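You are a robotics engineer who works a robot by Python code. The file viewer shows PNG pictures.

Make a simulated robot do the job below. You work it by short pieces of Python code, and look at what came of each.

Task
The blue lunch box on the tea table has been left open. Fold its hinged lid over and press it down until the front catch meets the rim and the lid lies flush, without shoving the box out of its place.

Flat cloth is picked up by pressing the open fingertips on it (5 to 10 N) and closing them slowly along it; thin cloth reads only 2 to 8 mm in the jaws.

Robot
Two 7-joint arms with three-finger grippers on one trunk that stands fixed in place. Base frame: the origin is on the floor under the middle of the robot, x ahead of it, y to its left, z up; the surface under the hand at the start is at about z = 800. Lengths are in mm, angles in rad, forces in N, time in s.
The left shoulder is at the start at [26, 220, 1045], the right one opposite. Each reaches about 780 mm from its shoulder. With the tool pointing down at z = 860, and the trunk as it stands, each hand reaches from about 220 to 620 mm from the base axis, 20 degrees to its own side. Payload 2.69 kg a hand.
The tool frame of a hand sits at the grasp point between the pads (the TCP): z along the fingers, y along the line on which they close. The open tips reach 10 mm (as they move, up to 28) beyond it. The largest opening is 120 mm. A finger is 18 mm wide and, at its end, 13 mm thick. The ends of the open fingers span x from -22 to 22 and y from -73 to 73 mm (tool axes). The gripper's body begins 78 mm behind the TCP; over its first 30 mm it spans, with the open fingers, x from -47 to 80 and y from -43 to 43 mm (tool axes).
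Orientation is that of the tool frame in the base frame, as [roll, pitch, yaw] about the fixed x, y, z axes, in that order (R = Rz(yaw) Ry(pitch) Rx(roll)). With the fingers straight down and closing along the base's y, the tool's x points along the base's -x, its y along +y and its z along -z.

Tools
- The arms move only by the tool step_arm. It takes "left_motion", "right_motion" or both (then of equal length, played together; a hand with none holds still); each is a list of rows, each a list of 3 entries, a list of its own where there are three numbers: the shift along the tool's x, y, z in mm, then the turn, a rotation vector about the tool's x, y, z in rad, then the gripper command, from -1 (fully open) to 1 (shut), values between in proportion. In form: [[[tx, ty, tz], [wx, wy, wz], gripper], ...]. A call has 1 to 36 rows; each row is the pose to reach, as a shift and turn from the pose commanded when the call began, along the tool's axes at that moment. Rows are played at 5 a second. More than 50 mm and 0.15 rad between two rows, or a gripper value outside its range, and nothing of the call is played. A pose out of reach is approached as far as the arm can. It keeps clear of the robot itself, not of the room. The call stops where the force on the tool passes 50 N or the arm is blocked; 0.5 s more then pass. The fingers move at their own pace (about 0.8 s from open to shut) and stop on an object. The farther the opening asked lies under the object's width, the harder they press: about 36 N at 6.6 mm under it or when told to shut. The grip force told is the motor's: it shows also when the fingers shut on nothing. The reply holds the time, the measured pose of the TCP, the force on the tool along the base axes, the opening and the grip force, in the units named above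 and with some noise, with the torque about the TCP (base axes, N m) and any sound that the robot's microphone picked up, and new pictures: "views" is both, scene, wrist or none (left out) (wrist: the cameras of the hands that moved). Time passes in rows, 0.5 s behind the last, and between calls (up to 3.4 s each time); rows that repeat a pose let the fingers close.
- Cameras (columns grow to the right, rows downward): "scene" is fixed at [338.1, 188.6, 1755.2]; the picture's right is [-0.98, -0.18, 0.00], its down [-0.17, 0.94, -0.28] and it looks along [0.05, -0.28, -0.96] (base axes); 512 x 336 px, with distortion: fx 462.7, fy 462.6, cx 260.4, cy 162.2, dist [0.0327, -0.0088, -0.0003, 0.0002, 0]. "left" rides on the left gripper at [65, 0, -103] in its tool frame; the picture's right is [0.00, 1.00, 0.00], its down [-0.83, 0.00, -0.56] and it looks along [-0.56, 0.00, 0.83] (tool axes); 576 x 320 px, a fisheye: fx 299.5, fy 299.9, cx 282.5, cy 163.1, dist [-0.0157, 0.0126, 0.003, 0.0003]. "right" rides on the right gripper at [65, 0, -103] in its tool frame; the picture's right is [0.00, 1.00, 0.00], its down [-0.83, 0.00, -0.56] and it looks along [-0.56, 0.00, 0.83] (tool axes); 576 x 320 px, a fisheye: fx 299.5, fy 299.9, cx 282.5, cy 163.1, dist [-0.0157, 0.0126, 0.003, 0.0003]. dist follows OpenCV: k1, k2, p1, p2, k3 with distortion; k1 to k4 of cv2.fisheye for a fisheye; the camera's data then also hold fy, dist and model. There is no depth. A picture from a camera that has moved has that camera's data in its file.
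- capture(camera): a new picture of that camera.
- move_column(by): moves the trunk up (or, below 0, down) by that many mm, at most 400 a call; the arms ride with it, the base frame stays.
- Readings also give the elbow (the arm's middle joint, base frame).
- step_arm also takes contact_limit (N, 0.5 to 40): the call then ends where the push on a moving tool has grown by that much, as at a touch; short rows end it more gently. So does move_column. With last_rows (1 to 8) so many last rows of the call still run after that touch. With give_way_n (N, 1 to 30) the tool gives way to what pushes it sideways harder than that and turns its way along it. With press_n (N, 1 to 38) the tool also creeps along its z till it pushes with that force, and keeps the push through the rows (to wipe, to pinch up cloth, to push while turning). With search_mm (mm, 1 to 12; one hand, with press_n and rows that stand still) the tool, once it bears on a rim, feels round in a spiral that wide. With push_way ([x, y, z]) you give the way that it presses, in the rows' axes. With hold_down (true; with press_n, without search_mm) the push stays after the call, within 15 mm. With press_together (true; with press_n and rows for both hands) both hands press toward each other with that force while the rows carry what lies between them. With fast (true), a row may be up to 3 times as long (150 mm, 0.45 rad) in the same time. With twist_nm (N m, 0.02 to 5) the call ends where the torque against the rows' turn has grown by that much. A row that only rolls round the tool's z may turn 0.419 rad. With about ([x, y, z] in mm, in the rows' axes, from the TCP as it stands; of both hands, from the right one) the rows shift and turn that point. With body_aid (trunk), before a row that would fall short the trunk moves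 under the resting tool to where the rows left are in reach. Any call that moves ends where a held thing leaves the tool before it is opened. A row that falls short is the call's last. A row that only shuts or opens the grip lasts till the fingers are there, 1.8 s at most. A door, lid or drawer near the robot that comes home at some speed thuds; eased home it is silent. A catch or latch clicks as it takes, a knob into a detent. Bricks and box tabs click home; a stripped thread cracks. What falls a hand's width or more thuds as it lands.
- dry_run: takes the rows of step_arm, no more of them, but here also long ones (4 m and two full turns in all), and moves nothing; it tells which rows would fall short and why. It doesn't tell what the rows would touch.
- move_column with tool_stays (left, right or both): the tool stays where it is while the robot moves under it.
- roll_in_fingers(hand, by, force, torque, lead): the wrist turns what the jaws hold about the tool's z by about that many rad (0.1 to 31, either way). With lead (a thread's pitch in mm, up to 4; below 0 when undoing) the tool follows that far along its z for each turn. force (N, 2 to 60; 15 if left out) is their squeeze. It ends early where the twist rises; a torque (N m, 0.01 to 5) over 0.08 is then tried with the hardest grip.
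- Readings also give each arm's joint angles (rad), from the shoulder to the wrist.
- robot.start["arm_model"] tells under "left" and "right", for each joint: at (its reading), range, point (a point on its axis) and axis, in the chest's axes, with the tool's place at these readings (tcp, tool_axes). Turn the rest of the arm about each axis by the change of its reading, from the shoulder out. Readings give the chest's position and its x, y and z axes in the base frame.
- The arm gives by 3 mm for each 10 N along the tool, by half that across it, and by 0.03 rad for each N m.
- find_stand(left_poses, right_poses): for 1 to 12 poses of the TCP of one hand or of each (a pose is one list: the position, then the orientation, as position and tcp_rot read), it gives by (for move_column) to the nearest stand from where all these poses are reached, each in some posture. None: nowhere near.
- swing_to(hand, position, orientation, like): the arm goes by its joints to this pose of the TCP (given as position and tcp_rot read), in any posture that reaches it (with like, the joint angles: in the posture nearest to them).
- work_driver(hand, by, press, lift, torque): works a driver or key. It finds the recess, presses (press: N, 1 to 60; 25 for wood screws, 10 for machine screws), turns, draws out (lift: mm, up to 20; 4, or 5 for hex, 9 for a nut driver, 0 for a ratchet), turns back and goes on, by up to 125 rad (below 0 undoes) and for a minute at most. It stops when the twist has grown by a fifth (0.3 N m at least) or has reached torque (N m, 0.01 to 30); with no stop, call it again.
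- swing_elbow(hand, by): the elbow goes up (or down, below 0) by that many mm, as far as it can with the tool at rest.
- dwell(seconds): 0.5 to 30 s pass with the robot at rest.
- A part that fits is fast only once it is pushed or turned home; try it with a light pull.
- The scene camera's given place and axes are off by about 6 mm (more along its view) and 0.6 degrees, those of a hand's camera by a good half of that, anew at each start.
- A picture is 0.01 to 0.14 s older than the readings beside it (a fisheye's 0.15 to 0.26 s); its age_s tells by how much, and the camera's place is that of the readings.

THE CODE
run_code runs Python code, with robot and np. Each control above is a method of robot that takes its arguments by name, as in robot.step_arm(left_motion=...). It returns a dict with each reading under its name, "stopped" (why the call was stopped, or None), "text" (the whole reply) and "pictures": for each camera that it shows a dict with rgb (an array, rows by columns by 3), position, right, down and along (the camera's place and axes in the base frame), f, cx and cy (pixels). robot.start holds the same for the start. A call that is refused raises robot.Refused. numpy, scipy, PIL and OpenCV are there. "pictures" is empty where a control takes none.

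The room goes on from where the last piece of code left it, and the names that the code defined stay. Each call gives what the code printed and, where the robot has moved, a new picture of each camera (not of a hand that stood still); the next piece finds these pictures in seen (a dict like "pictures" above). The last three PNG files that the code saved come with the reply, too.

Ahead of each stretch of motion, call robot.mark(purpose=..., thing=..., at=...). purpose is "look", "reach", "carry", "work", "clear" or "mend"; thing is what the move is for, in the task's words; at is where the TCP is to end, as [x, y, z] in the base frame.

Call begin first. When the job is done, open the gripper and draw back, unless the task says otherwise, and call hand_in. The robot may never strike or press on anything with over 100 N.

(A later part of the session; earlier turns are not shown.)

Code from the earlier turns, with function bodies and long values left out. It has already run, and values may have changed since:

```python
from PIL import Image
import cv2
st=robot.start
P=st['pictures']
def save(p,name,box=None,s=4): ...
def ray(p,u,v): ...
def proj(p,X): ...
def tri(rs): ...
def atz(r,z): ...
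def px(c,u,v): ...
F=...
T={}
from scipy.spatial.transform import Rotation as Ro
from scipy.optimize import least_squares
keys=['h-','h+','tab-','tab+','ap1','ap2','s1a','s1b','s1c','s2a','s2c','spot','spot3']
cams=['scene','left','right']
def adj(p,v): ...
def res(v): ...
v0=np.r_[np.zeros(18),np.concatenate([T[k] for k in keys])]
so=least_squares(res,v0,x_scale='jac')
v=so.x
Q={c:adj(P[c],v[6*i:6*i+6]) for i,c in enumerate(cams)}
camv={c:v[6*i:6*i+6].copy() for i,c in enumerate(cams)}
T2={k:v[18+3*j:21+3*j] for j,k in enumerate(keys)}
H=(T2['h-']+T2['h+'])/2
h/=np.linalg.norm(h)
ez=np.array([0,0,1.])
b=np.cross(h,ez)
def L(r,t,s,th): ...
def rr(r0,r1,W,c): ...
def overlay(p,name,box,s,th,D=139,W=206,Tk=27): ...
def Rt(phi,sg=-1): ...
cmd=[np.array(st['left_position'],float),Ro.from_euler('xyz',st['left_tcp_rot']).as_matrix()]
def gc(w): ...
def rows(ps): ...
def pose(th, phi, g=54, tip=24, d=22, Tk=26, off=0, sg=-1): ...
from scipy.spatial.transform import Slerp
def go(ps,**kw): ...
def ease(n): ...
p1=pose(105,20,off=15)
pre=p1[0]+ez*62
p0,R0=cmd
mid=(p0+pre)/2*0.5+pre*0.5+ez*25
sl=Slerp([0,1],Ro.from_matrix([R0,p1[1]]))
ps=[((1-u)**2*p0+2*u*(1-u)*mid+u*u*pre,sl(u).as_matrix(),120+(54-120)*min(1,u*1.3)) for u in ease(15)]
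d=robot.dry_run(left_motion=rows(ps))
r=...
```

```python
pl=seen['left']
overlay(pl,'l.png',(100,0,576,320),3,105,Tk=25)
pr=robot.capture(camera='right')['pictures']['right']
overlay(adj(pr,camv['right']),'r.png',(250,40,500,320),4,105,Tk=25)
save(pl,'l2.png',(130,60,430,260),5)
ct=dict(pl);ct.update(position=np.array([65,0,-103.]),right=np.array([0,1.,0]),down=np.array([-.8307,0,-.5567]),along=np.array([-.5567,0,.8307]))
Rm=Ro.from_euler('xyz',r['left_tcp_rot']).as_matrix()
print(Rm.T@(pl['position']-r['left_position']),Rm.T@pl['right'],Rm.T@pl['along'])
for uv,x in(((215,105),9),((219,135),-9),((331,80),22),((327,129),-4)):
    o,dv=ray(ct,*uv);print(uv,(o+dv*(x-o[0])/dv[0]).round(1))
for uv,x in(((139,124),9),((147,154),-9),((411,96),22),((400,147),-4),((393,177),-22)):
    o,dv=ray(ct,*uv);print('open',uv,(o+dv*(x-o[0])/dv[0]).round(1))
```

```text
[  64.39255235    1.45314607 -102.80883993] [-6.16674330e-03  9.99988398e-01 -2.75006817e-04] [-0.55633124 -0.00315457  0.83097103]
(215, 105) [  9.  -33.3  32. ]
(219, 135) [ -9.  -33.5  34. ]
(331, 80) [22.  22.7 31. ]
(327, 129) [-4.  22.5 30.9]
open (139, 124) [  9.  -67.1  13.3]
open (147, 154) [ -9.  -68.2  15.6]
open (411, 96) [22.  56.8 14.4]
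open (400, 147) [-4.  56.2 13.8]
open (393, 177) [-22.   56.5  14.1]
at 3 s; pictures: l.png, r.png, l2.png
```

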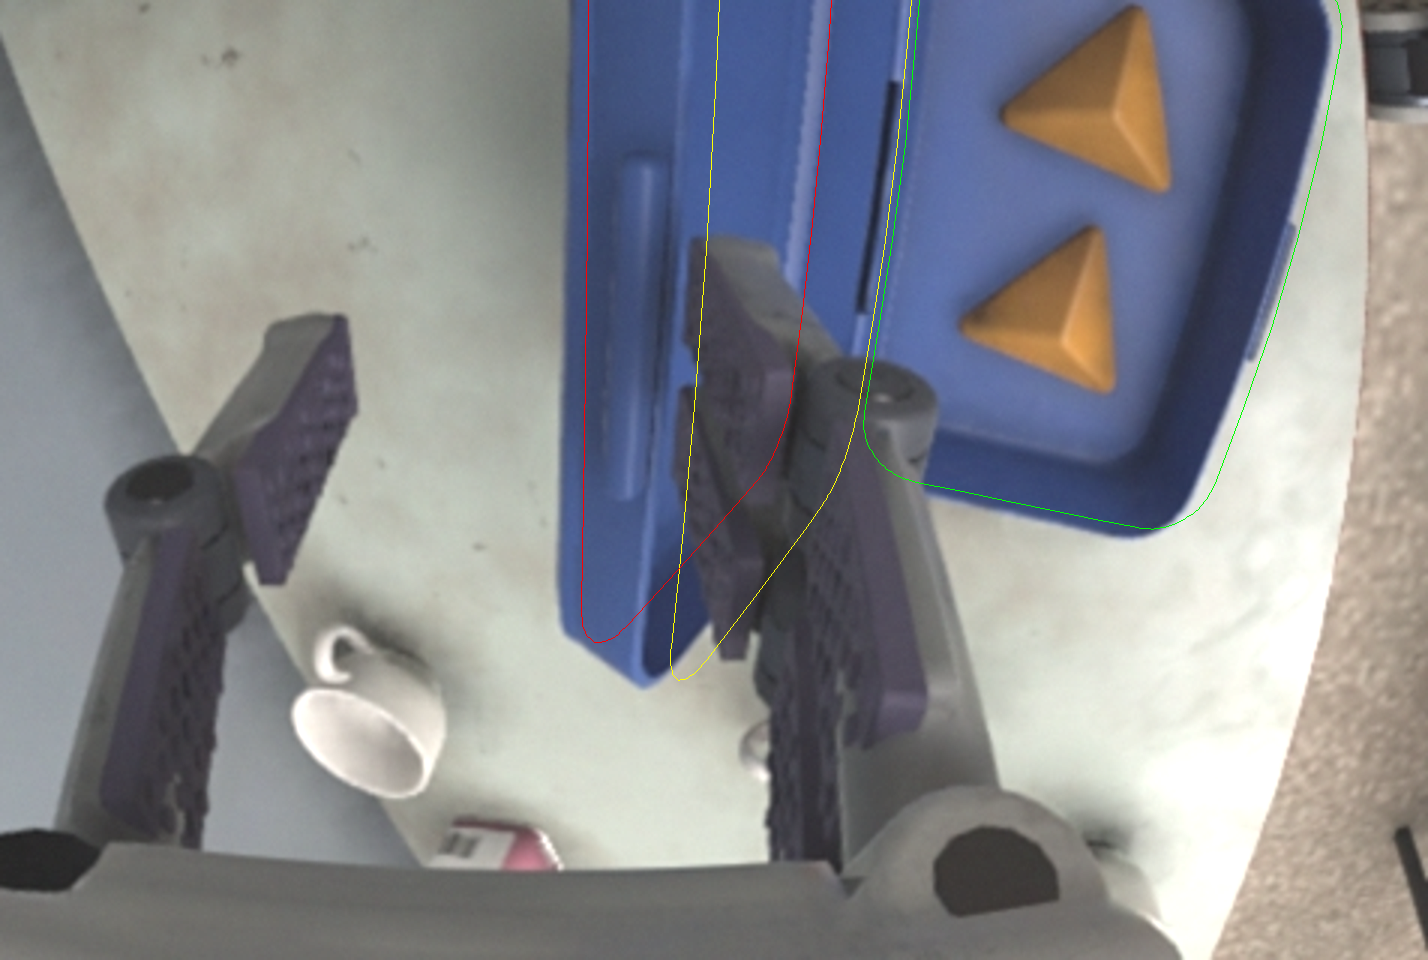

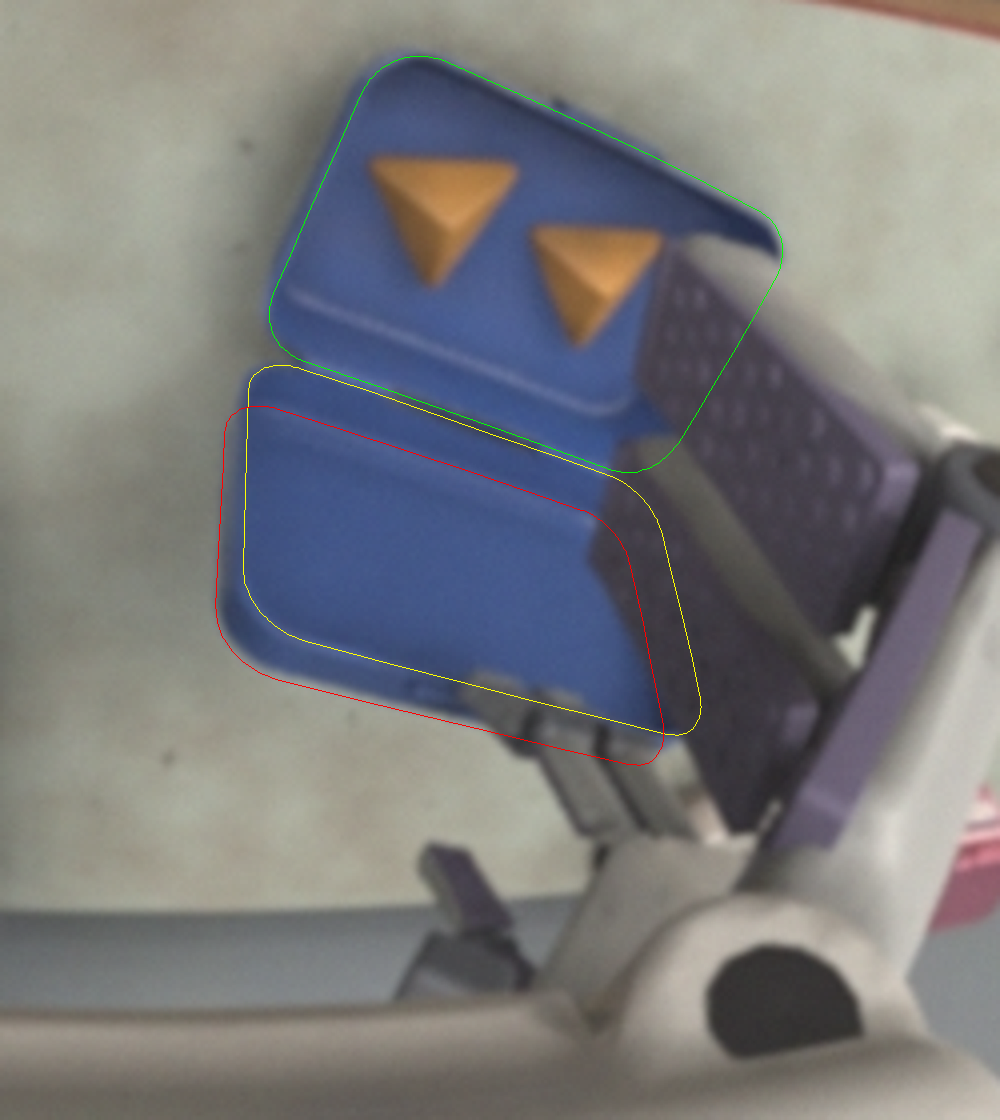

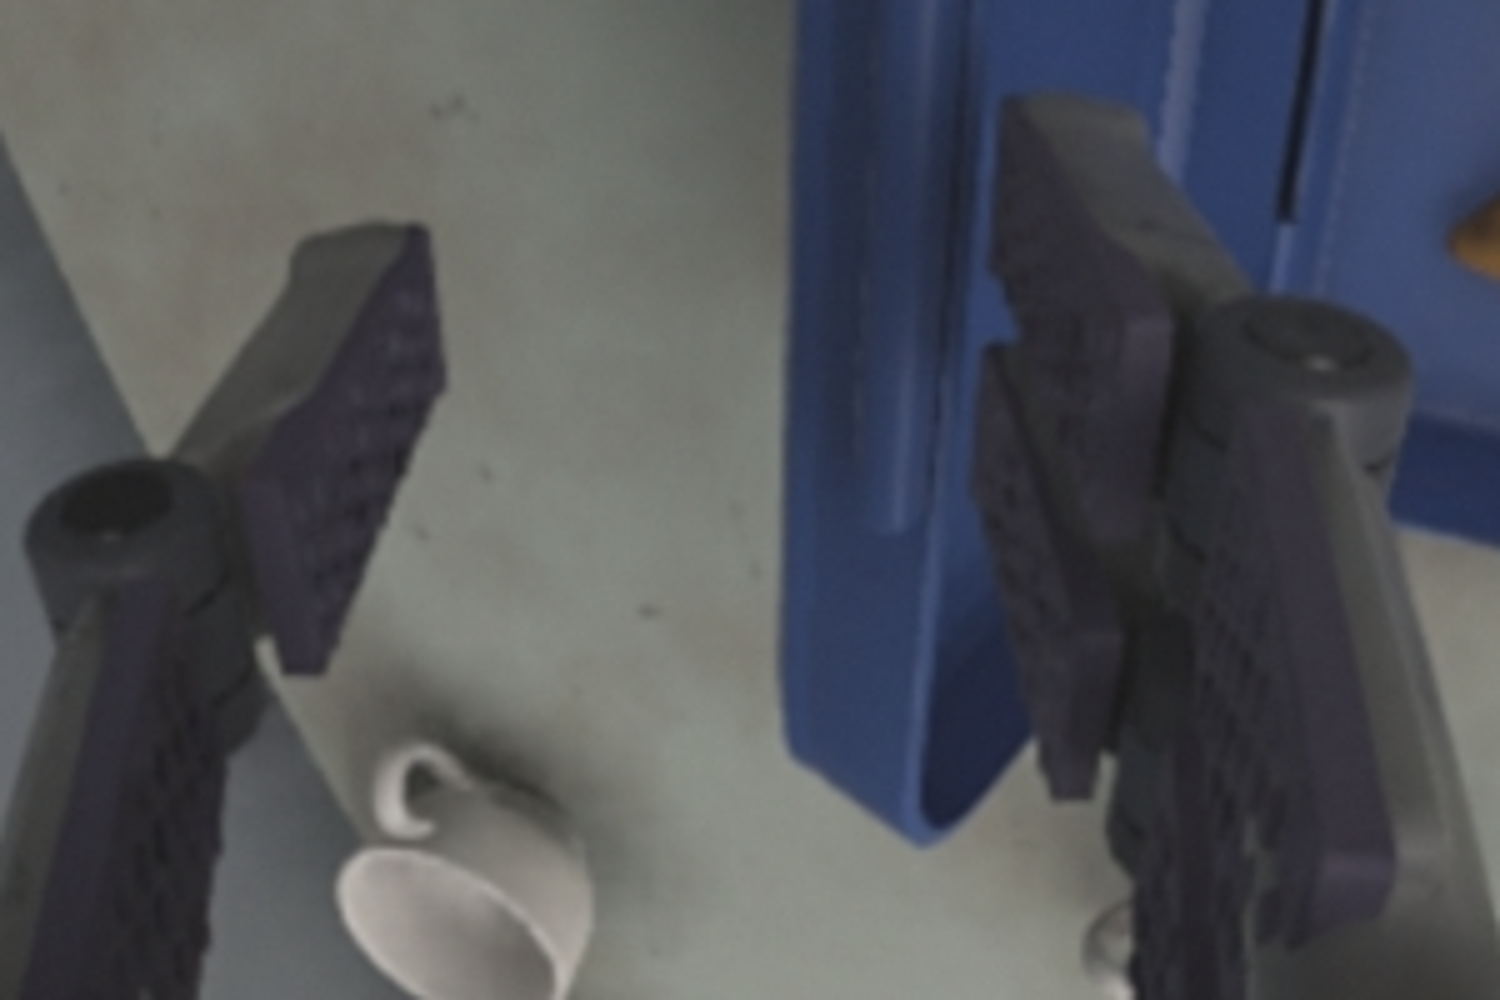

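```python
kw=dict(tip=27,Tk=25,d=22)
pa=pose(105,20,off=6,**kw)
p0,R0=cmd
mid=p0-b*12-ez*18
us=[.08,.25,.48,.72,.9,1]
ps=[((1-u)**2*p0+2*u*(1-u)*mid+u*u*pa[0],R0,54) for u in us]
ps+=[pose(th,20,**kw) for th in(105,102,98,93,88,83,78,73,68,64,61,60)]
print(np.array([p[0] for p in ps]).round())
d=robot.dry_run(left_motion=rows(ps));print(d['text'])
if 'every row' in d['text']:
    robot.mark(purpose='work',thing='lid of the blue lunch box',at=ps[-1][0].tolist())
    r=go(ps)
    pl=robot.capture(camera='left')['pictures']['left']
    overlay(pl,'l.png',(100,0,576,320),3,60,Tk=25)
    pr=robot.capture(camera='right')['pictures']['right']
    overlay(adj(pr,camv['right']),'r.png',(250,40,500,320),4,60,Tk=25)
```

```text
[[ 559.   23. 1025.]
 [ 556.   25. 1017.]
 [ 553.   26. 1005.]
 [ 551.   26.  988.]
 [ 551.   26.  974.]
 [ 551.   26.  966.]
 [ 545.   28.  964.]
 [ 539.   30.  967.]
 [ 531.   33.  970.]
 [ 520.   37.  973.]
 [ 508.   41.  976.]
 [ 497.   45.  977.]
 [ 485.   49.  977.]
 [ 474.   53.  976.]
 [ 463.   57.  974.]
 [ 455.   59.  973.]
 [ 450.   61.  971.]
 [ 448.   62.  970.]]
every row is in reach
time_s: 7.4
left_position: [447.0, 60.6, 970.2]
left_tcp_rot: [-2.794, -0.001, -1.906]
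left_force: [0.2, 0.3, -0.2]
left_wrist_torque: [0.0, 0.02, 0.01]
left_grip_width: 53.4
left_grip_force: 0.1
left_joint angles: [2.854, 0.215, 0.721, 1.773, -0.808, -0.819, 2.222]
left_elbow: [200.9, 263.7, 1277.6]
right_position: [326.7, -105.9, 1175.8]
right_tcp_rot: [-3.14, 0.0, 3.14]
right_force: [-0.5, 0.6, 0.2]
right_wrist_torque: [0.0, 0.02, -0.02]
right_grip_width: 120.0
right_grip_force: 0.0
right_joint angles: [2.896, 0.365, 1.267, 1.323, -0.649, -1.918, 0.972]
right_elbow: [174.8, -295.7, 1282.7]
left joints allow a turn about the tool's z of: [5.411, -1.047]
trunk travel left (down, up): [-407.0, 30.0]
chest position: [6.8, -0.6, 1048.9]
chest axes: [[0.9619, 0.0, -0.2735], [0.0, 1.0, 0.0], [0.2735, 0.0, 0.9619]]
at 7 s; pictures: scene, left, l.png, r.png
```

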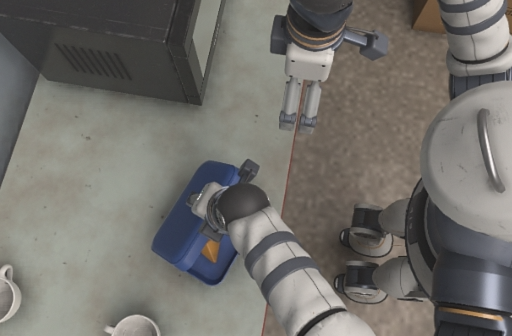

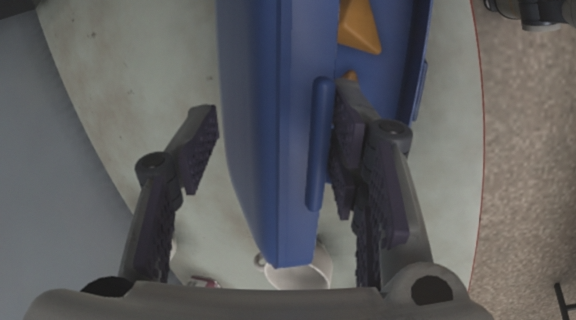

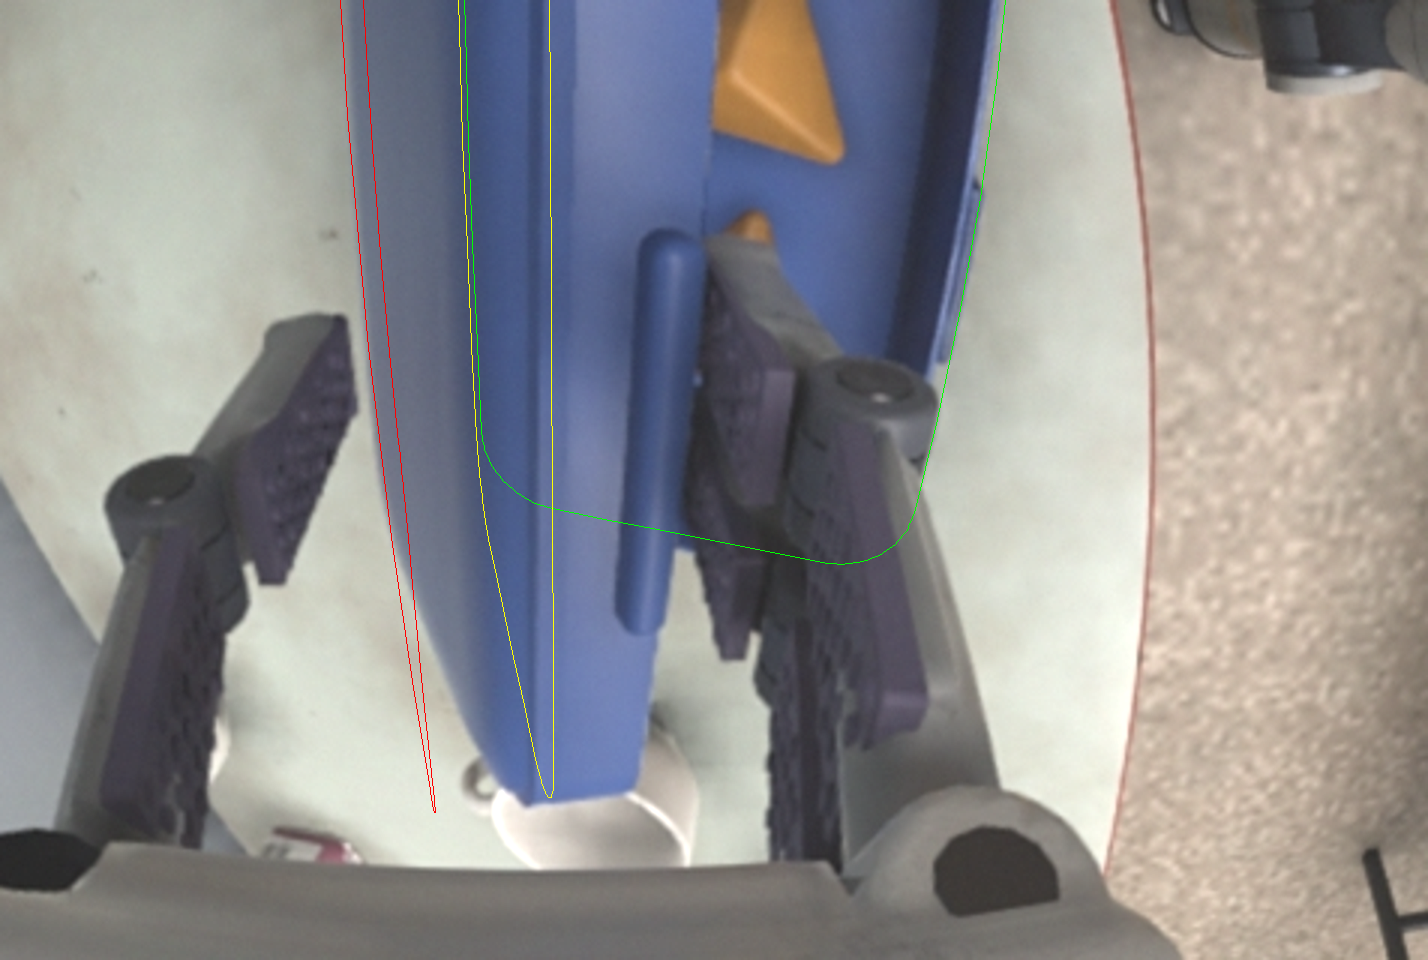

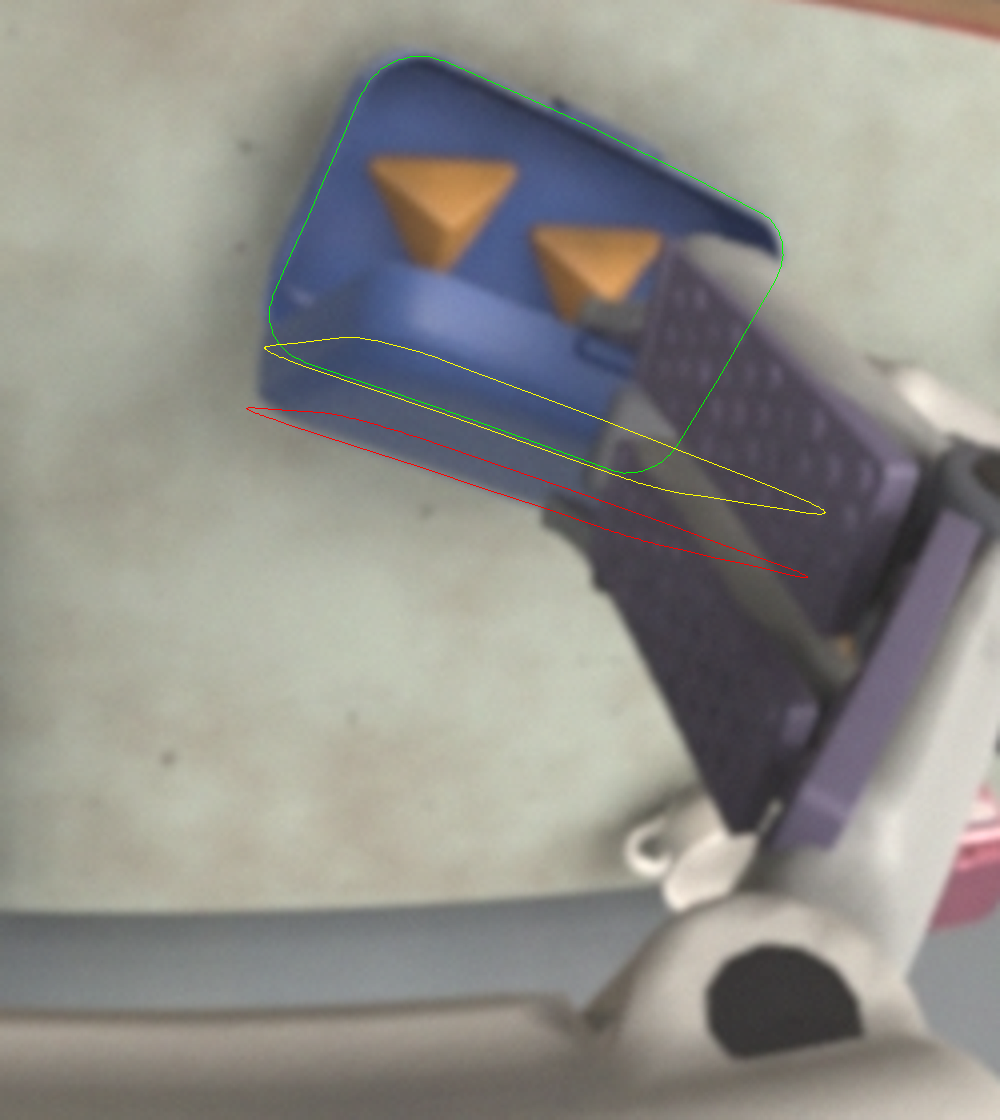

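```python
def zn(phi):
    p=np.radians(phi);return b*np.sin(p)-ez*np.cos(p),b*np.cos(p)+ez*np.sin(p)
z,n=zn(20);ft=cmd[0]+z*27-n*26.7
ths=np.linspace(35,60,251);i=np.argmin([abs((L(139,0,0,t)-ft)@n) for t in ths]);th0=ths[i];e0=(ft-L(139,0,0,th0))@z
print(th0,e0)
def poseF(th,phi,e):
    z,n=zn(phi);return L(139,0,0,th)+z*(e-27)+n*26.7,Rt(phi),54
ps=[poseF(th0+(7.5-th0)*u,20+25*u,e0+(8-e0)*u**2) for u in [.03,.1,.2,.31,.42,.53,.64,.74,.83,.9,.96,1]]
pe=ps[-1]
ps+=[(pe[0]-b*k-ez*q,pe[1],54) for k,q in((3,1),(7,2),(11,2),(15,2))]
print(np.array([p[0] for p in ps]).round())
d=robot.dry_run(left_motion=rows(ps+[pose(0,5,**kw)]));print(d['text'])
if 'every row' in d['text']:
    robot.mark(purpose='work',thing='lid of the blue lunch box',at=ps[-1][0].tolist())
    r=go(ps)
    pl=robot.capture(camera='left')['pictures']['left']
    overlay(pl,'l.png',(100,0,576,320),3,0,Tk=25)
    pr=robot.capture(camera='right')['pictures']['right']
    overlay(adj(pr,camv['right']),'r.png',(280,30,470,200),6,0,Tk=25)
```

```text
49.2 10.377057474944364
[[445.  63. 969.]
 [440.  65. 964.]
 [432.  67. 958.]
 [424.  70. 950.]
 [417.  73. 942.]
 [411.  75. 933.]
 [405.  77. 924.]
 [400.  79. 915.]
 [396.  80. 907.]
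 [394.  81. 900.]
 [392.  81. 895.]
 [390.  82. 891.]
 [388.  83. 890.]
 [384.  84. 889.]
 [380.  85. 889.]
 [376.  87. 889.]]
left hand would fall short: row 15, 16 (row 15: joint 4, 7 at its end (1 is at the shoulder); short by 6.0 mm and 0.0 rad; another posture of the arm reaches the last pose; with body_aid the robot looks for a place from which the rows are in reach)
at 7 s; pictures: scene
```

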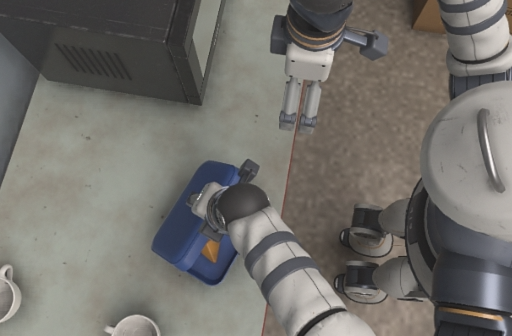

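```python
def mk(ph):
    ps=[poseF(th0+(7.5-th0)*u,20+(ph-20)*min(1,u*1.1),e0+(8-e0)*u**2) for u in [.03,.1,.2,.31,.42,.53,.64,.74,.83,.9,.96,1]]
    z,n=zn(ph);ft=ps[-1][0]+z*27-n*26.7
    for k,q,dp in((3,.5,1),(7,1,2),(12,1,3),(17,1,4),(21,1,5)):
        z,n=zn(ph-dp);ps.append((ft-b*k-ez*q-z*27+n*26.7,Rt(ph-dp),54))
    return ps
for ph in (42,40,38):
    print(ph,robot.dry_run(left_motion=rows(mk(ph)+[pose(0,5,**kw)]))['text'])
ps=mk(38)
d=robot.dry_run(left_motion=rows(ps+[pose(0,5,**kw)]))
if 'every row' in d['text']:
    robot.mark(purpose='work',thing='lid of the blue lunch box',at=ps[-1][0].tolist())
    r=go(ps)
    pl=robot.capture(camera='left')['pictures']['left']
    overlay(pl,'l.png',(100,0,576,320),3,0,Tk=25)
    pr=robot.capture(camera='right')['pictures']['right']
    overlay(adj(pr,camv['right']),'r.png',(280,30,470,200),6,0,Tk=25)
```

```text
42 every row is in reach
40 every row is in reach
38 every row is in reach
time_s: 12.6
left_position: [374.6, 86.3, 889.9]
left_tcp_rot: [-2.562, -0.002, -1.904]
left_force: [-0.6, -1.4, 0.7]
left_wrist_torque: [-0.03, 0.01, -0.01]
left_grip_width: 53.4
left_grip_force: 0.0
left_joint angles: [1.709, 0.71, 1.843, 2.403, -2.068, -1.62, 2.852]
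left_elbow: [265.2, 390.3, 1020.7]
right_position: [326.6, -105.8, 1175.8]
right_tcp_rot: [-3.14, 0.0, 3.14]
right_force: [0.3, -0.7, -0.2]
right_wrist_torque: [0.0, 0.01, 0.01]
right_grip_width: 120.0
right_grip_force: 0.0
right_joint angles: [2.89, 0.367, 1.271, 1.325, -0.653, -1.916, 0.974]
right_elbow: [177.0, -300.7, 1284.3]
left joints allow a turn about the tool's z of: [6.283, -0.349]
trunk travel left (down, up): [-407.0, 30.0]
chest position: [7.3, -0.4, 1050.3]
chest axes: [[0.9626, 0.0, -0.2709], [0.0, 1.0, 0.0], [0.2709, 0.0, 0.9626]]
heard: click
at 13 s; pictures: scene, left, l.png, r.png
```

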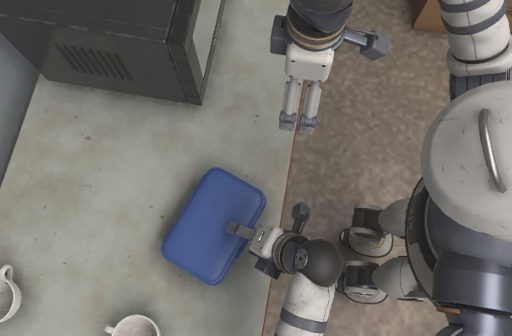

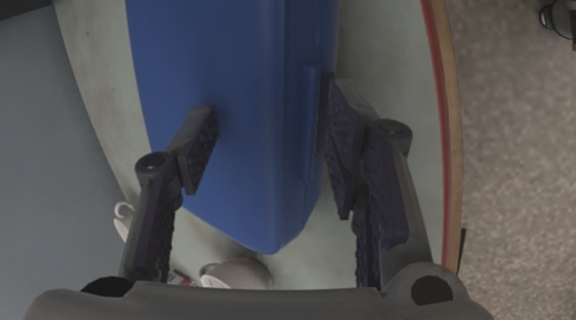

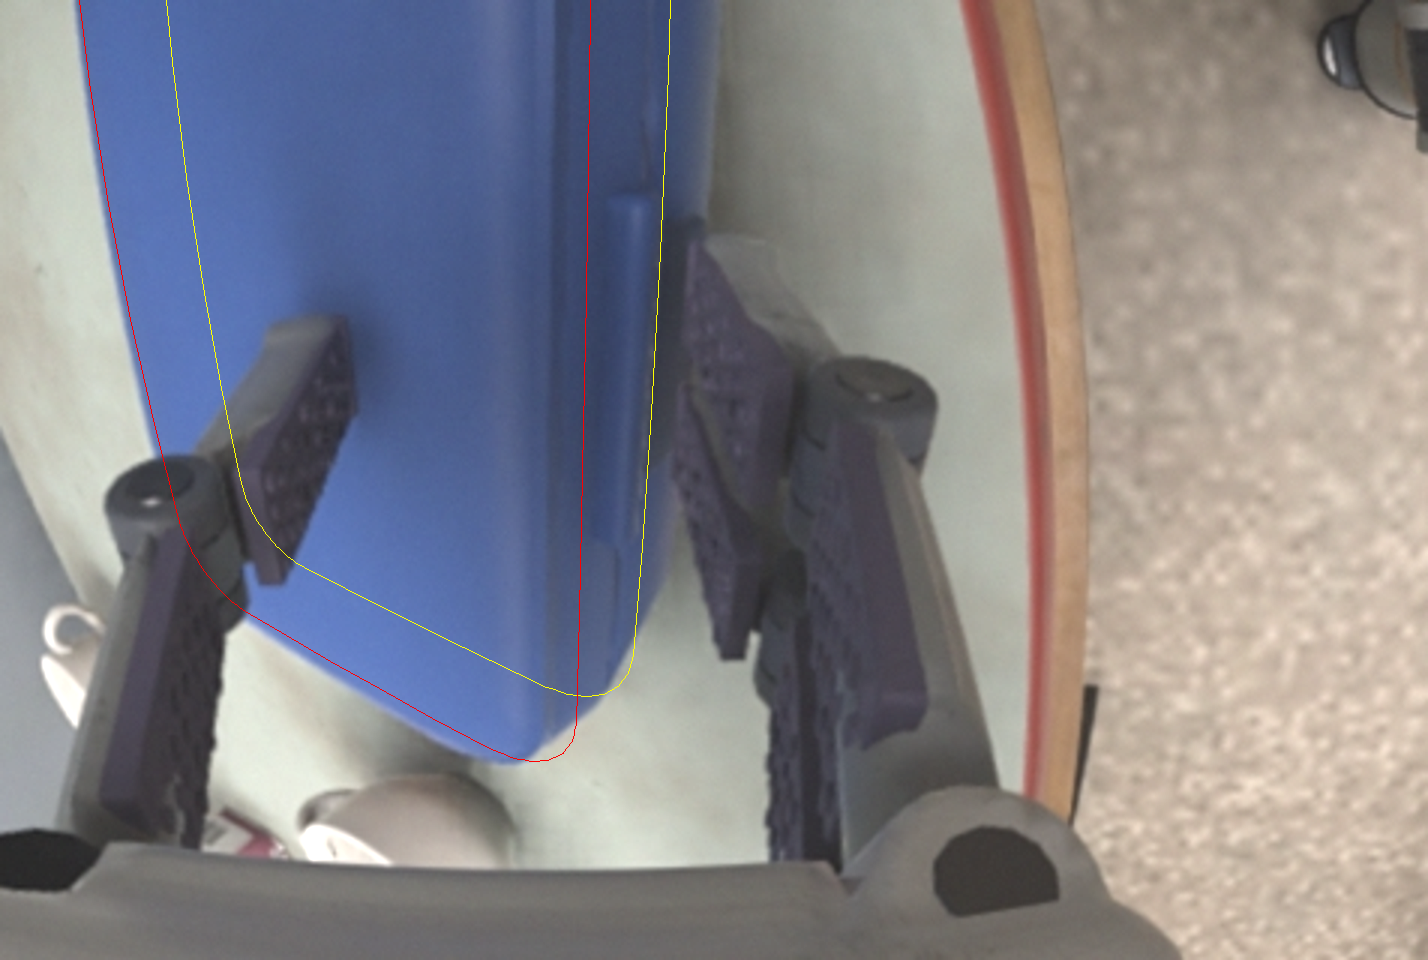

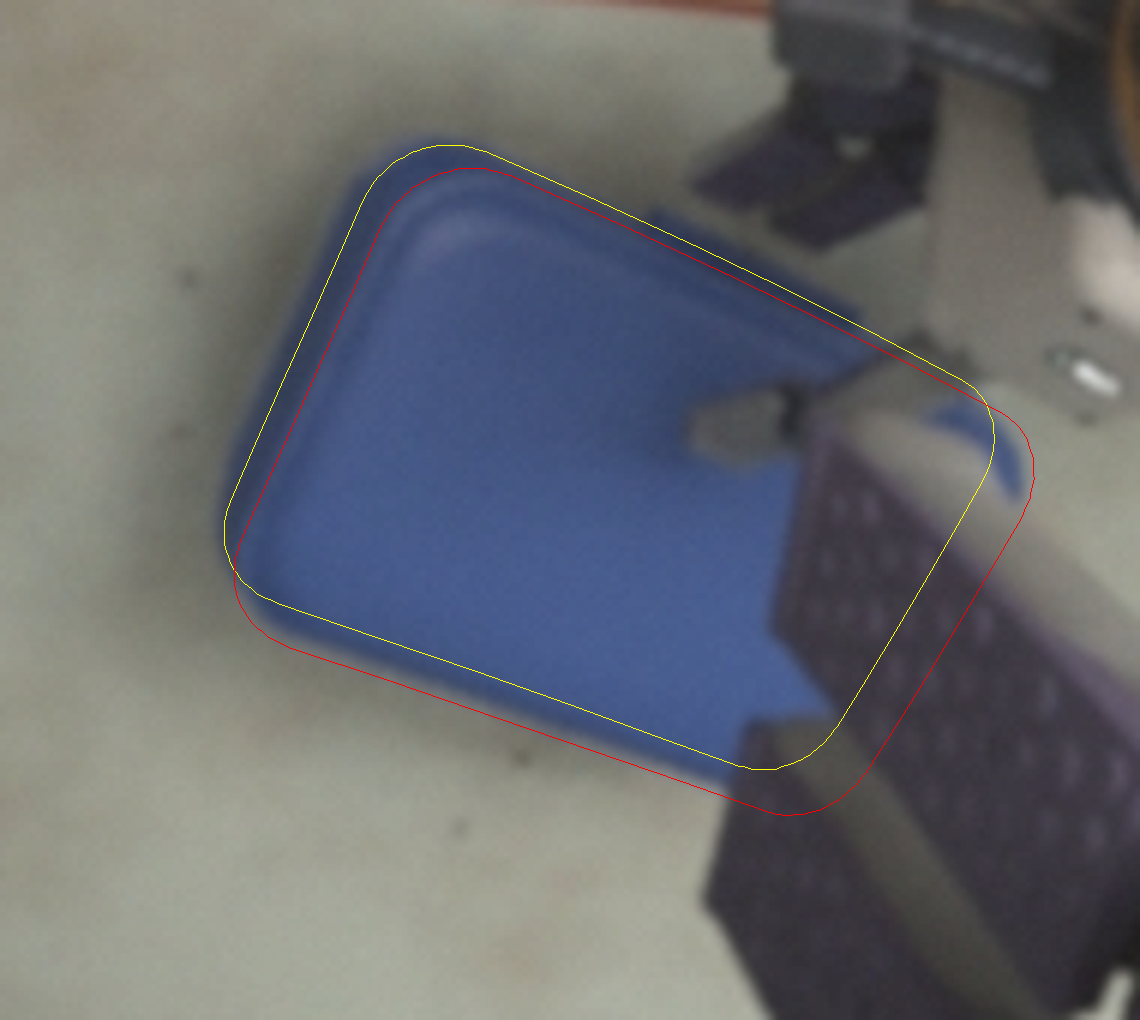

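```python
z,n=zn(33);rt=cmd[0]+z*27+n*26.7
r0,t0=-(rt-H)@b,(rt-H)[2];print(r0,t0)
def poseR(rr_,t,phi):
    z,n=zn(phi);return L(rr_,t,0,0)-z*27-n*26.7,Rt(phi),54
ps=[poseR(r0+(116-r0)*u,t0+(33-t0)*u,33-23*u) for u in ease(6)]
ps+=[poseR(116,t,10) for t in np.arange(31.5,14,-1.5)]
d=robot.dry_run(left_motion=rows(ps));print(d['text'])
if 'every row' in d['text']:
    robot.mark(purpose='work',thing='lid of the blue lunch box',at=poseR(116,25,10)[0].tolist())
    r=go(ps,contact_limit=12)
    z,n=zn(10);rt=cmd[0]+z*27+n*26.7;print(r['stopped'],-(rt-H)@b,(rt-H)[2])
    pl=robot.capture(camera='left')['pictures']['left']
    overlay(pl,'l.png',(100,0,576,320),3,0,Tk=25)
```

```text
109.10053560006878 39.92277915953582
every row is in reach
time_s: 15.4
left_position: [376.5, 85.4, 896.3]
left_tcp_rot: [-2.958, -0.002, -1.901]
left_force: [-1.3, 0.7, 1.6]
left_wrist_torque: [-0.02, -0.01, 0.04]
left_grip_width: 53.4
left_grip_force: 0.0
left_joint angles: [1.831, 0.579, 1.824, 2.037, -1.632, -1.712, 2.681]
left_elbow: [282.5, 356.2, 1048.4]
right_position: [326.3, -105.9, 1176.1]
right_tcp_rot: [-3.14, 0.002, 3.14]
right_force: [-0.7, 0.6, -0.6]
right_wrist_torque: [-0.01, -0.01, 0.04]
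right_grip_width: 120.0
right_grip_force: 0.0
right_joint angles: [2.885, 0.367, 1.267, 1.326, -0.653, -1.913, 0.972]
right_elbow: [172.1, -299.4, 1284.7]
left joints allow a turn about the tool's z of: [5.585, -0.349]
trunk travel left (down, up): [-408.0, 29.0]
chest position: [5.5, 0.1, 1049.8]
chest axes: [[0.9639, 0.0, -0.2664], [0.0, 1.0, 0.0], [0.2664, 0.0, 0.9639]]
stopped in row 12 (left hand): the force on the tool changed by as much as was asked; the commanded pose now lies on the row's line, as far along as the tool got
stopped in row 12 (left hand): the force on the tool changed by as much as was asked; the commanded pose now lies on the row's line, as far along as the tool got 115.60869774706151 33.831346873179314
at 15 s; pictures: scene, left, l.png
```

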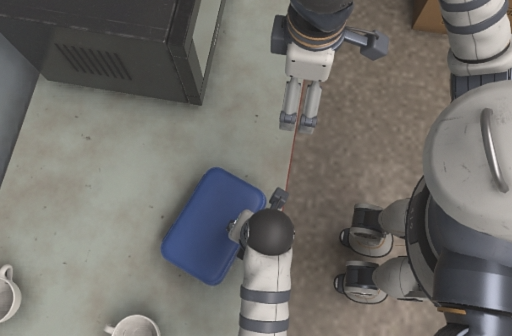

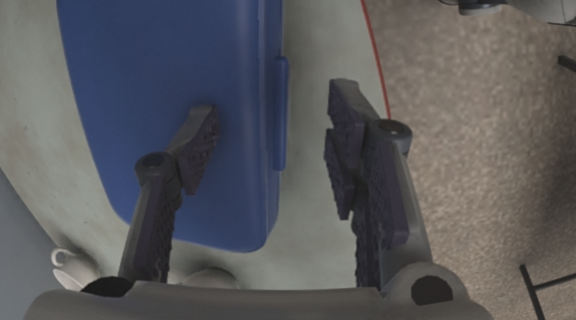

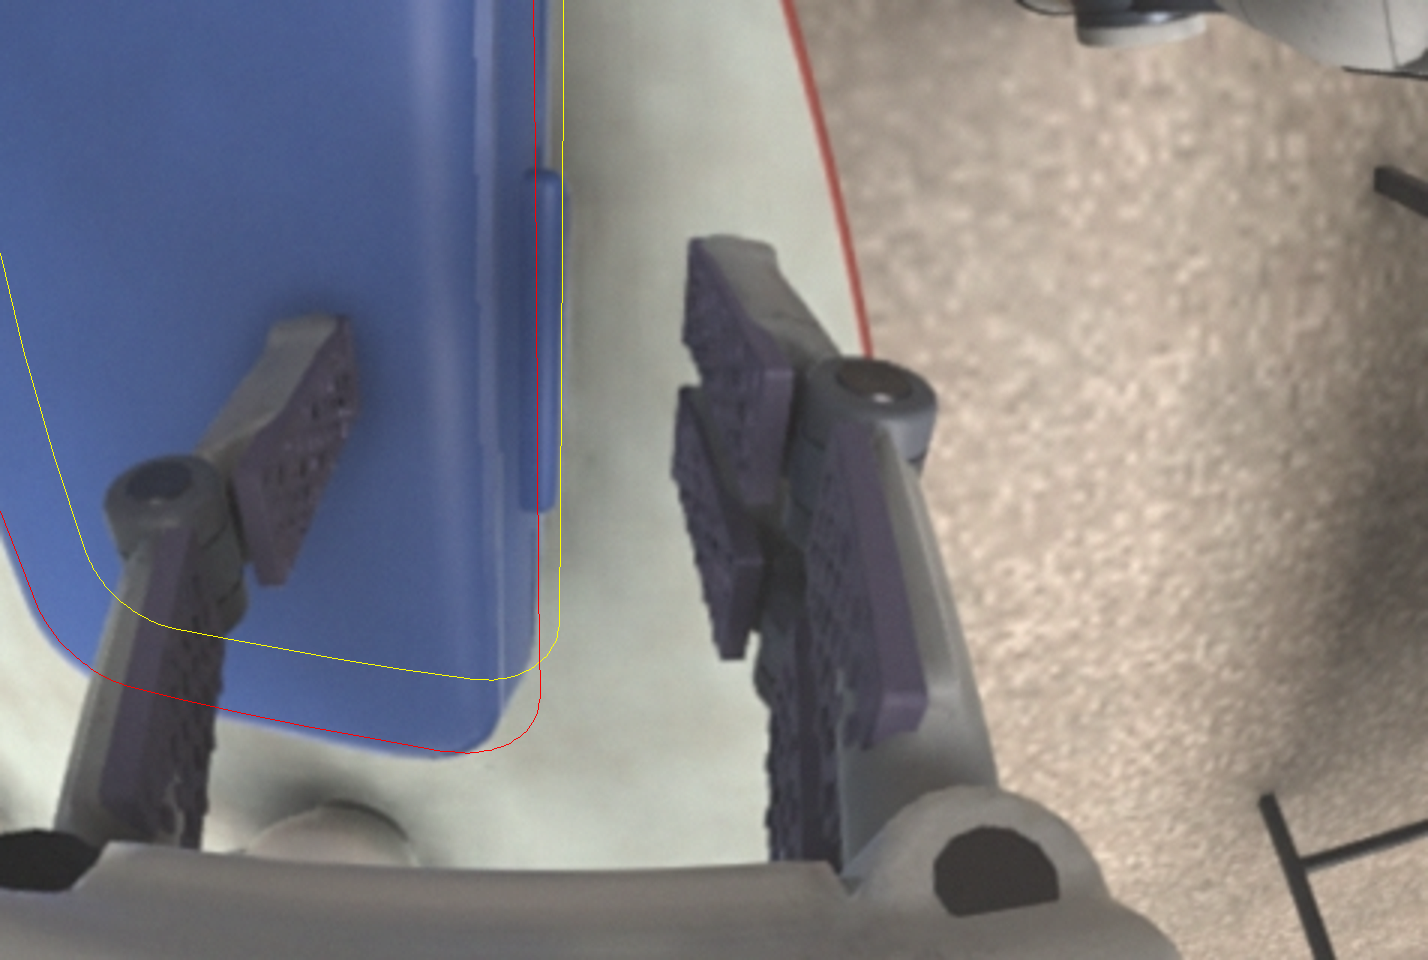

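```python
p0,R0=cmd
pe=p0+ez*110-b*50+h*15
mid=p0+ez*55-b*8
ps=[((1-u)**2*p0+2*u*(1-u)*mid+u*u*pe,R0,54+66*np.clip((u-.1)/.6,0,1)) for u in ease(8)]
d=robot.dry_run(left_motion=rows(ps));print(d['text'])
pl_press=pl
if 'every row' in d['text']:
    robot.mark(purpose='clear',thing='blue lunch box',at=pe.tolist())
    r=go(ps)
    pl=robot.capture(camera='left')['pictures']['left']
    q=dict(pl);q['rgb']=np.clip(pl['rgb']*1.7,0,255);save(q,'l.png',(100,0,360,220),5)
    sc=robot.capture(camera='scene')['pictures']['scene']
    overlay(adj(sc,camv['scene']),'s.png',(140,150,290,300),7,0,Tk=22)
    pr=robot.capture(camera='right')['pictures']['right']
    q=dict(pr);q['rgb']=np.clip(pr['rgb']*1.9,0,255);save(q,'r.png',(290,30,470,180),6)
```

```text
every row is in reach
time_s: 17.4
left_position: [332.8, 116.8, 1004.1]
left_tcp_rot: [-2.963, 0.0, -1.9]
left_force: [0.8, 0.1, -0.6]
left_wrist_torque: [-0.04, 0.02, 0.01]
left_grip_width: 120.2
left_grip_force: 0.0
left_joint angles: [2.332, 0.7, 1.677, 2.068, -1.194, -1.665, 2.658]
left_elbow: [238.5, 386.8, 1158.8]
right_position: [326.9, -106.0, 1175.8]
right_tcp_rot: [-3.14, 0.0, 3.14]
right_force: [0.3, 0.5, -0.5]
right_wrist_torque: [0.0, -0.01, 0.01]
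right_grip_width: 120.0
right_grip_force: 0.0
right_joint angles: [2.889, 0.367, 1.269, 1.325, -0.653, -1.916, 0.974]
right_elbow: [173.7, -302.4, 1283.8]
left joints allow a turn about the tool's z of: [5.76, -0.349]
trunk travel left (down, up): [-408.0, 29.0]
chest position: [6.7, -0.2, 1051.1]
chest axes: [[0.963, 0.0, -0.2696], [0.0, 1.0, 0.0001], [0.2696, 0.0, 0.963]]
at 17 s; pictures: scene, left, l.png, s.png, r.png
```

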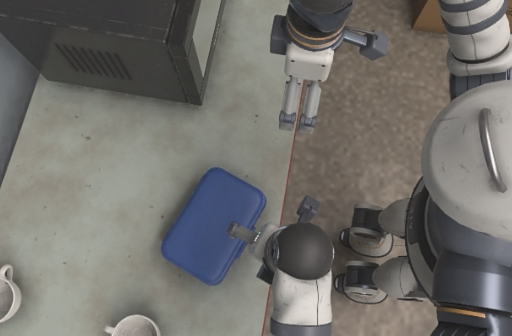

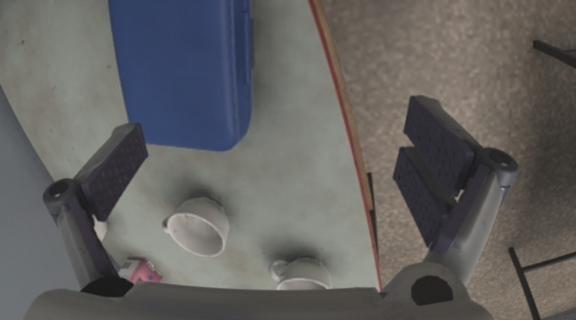

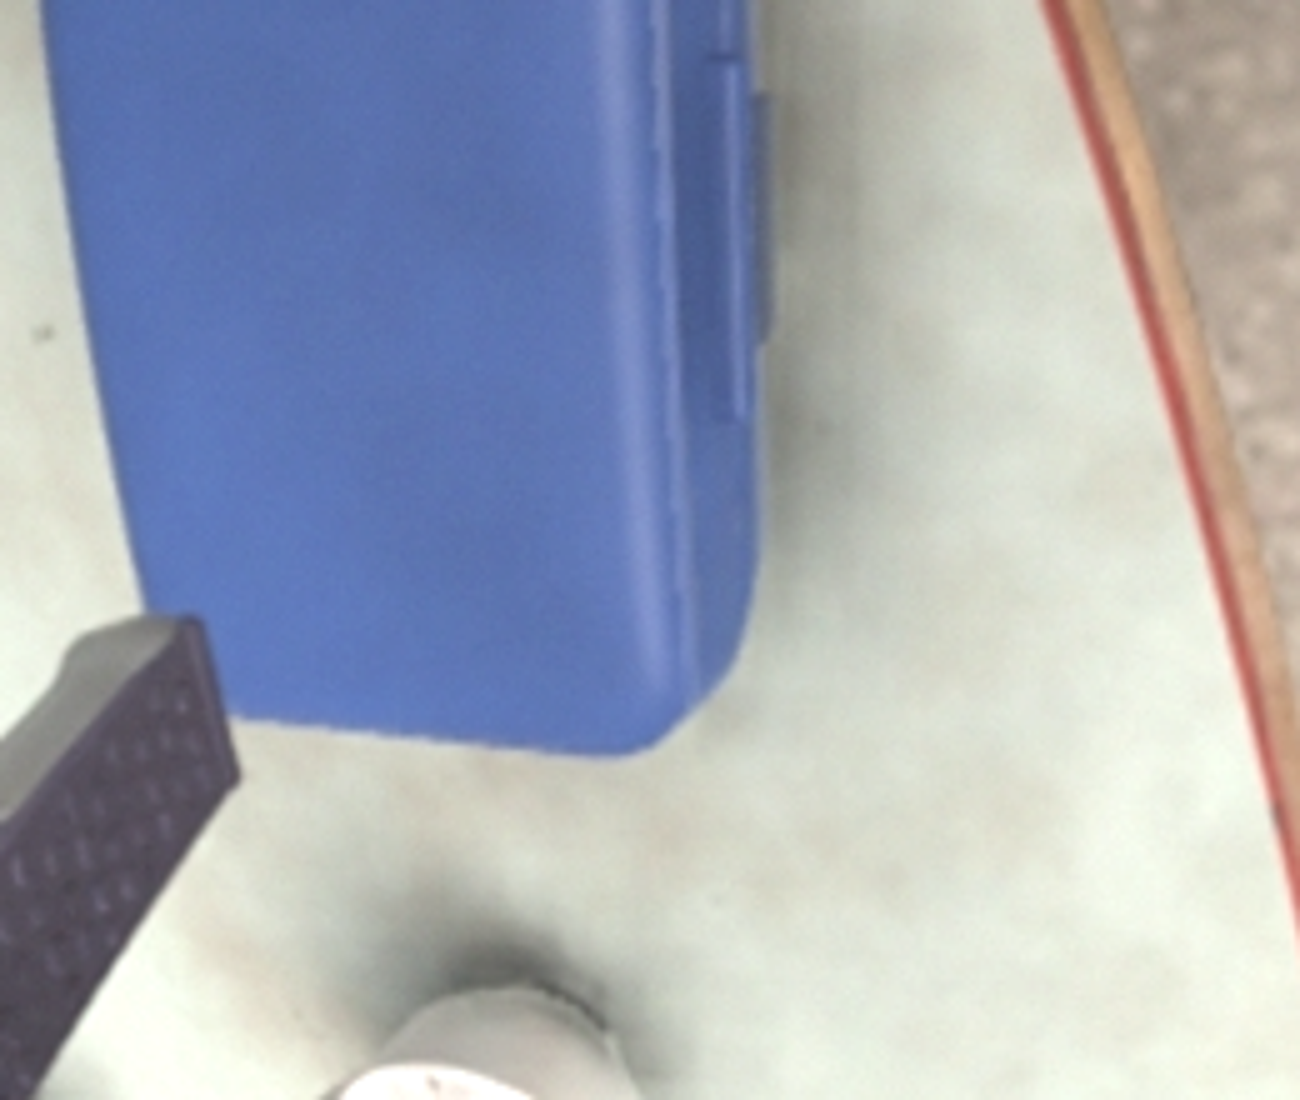

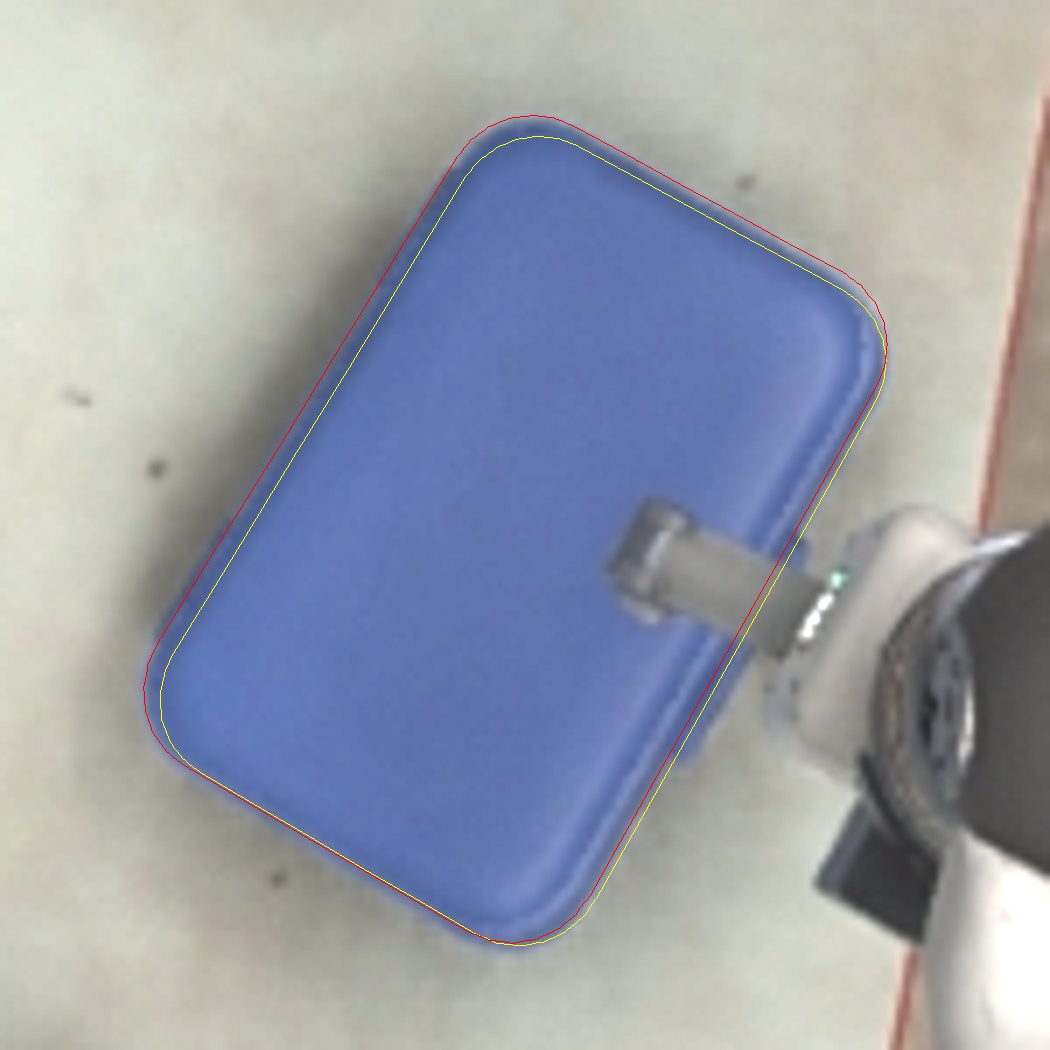

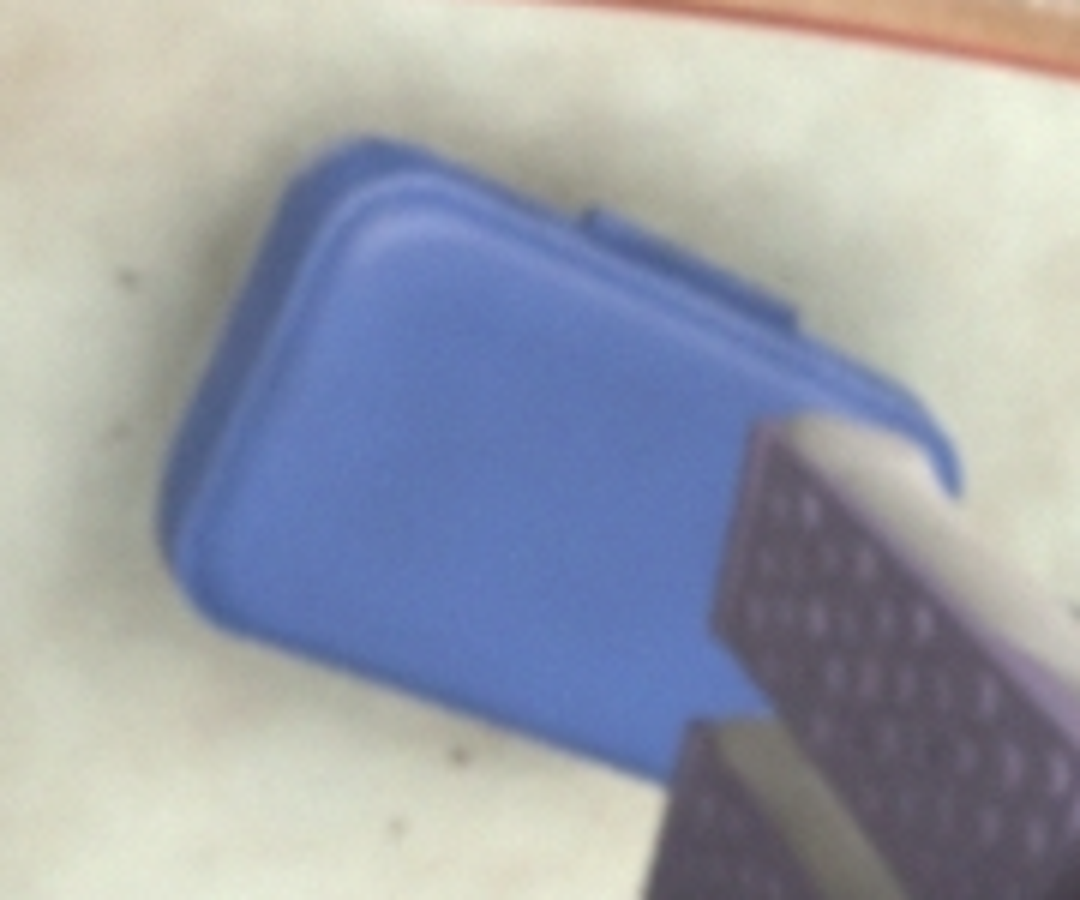

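```python
for a,c in(((100+545/3,171/3),(100+735/5,58/5)),((100+540/3,513/3),(100+738/5,421/5))):
    X,e=tri([ray(pl_press,*a),ray(pl,*c)]);print(X.round(1),e,'r,s,t',-(X-H)@b,(X-H)@h,(X-H)[2])
m=(T2['tab-']+T2['tab+'])/2-H
th=np.radians(105.3);print('closed tab expected r,t',-m@b*np.cos(th)+m[2]*np.sin(th),m@b*np.sin(th)+m[2]*np.cos(th))
```

```text
[377.7  58.2 841.8] [0.4, 0.4] r,s,t 136.56512896032288 -26.49750376080832 1.2688879935183195
[398.6 121.3 852.1] [0.4, 0.4] r,s,t 137.4352593782194 39.96361511382568 11.612455175893729
closed tab expected r,t 143.53309289824506 4.7826236300934255
at 17 s; pictures: none, as the robot has not moved
```

Request:
hand_in()

```text
Handed in.
```

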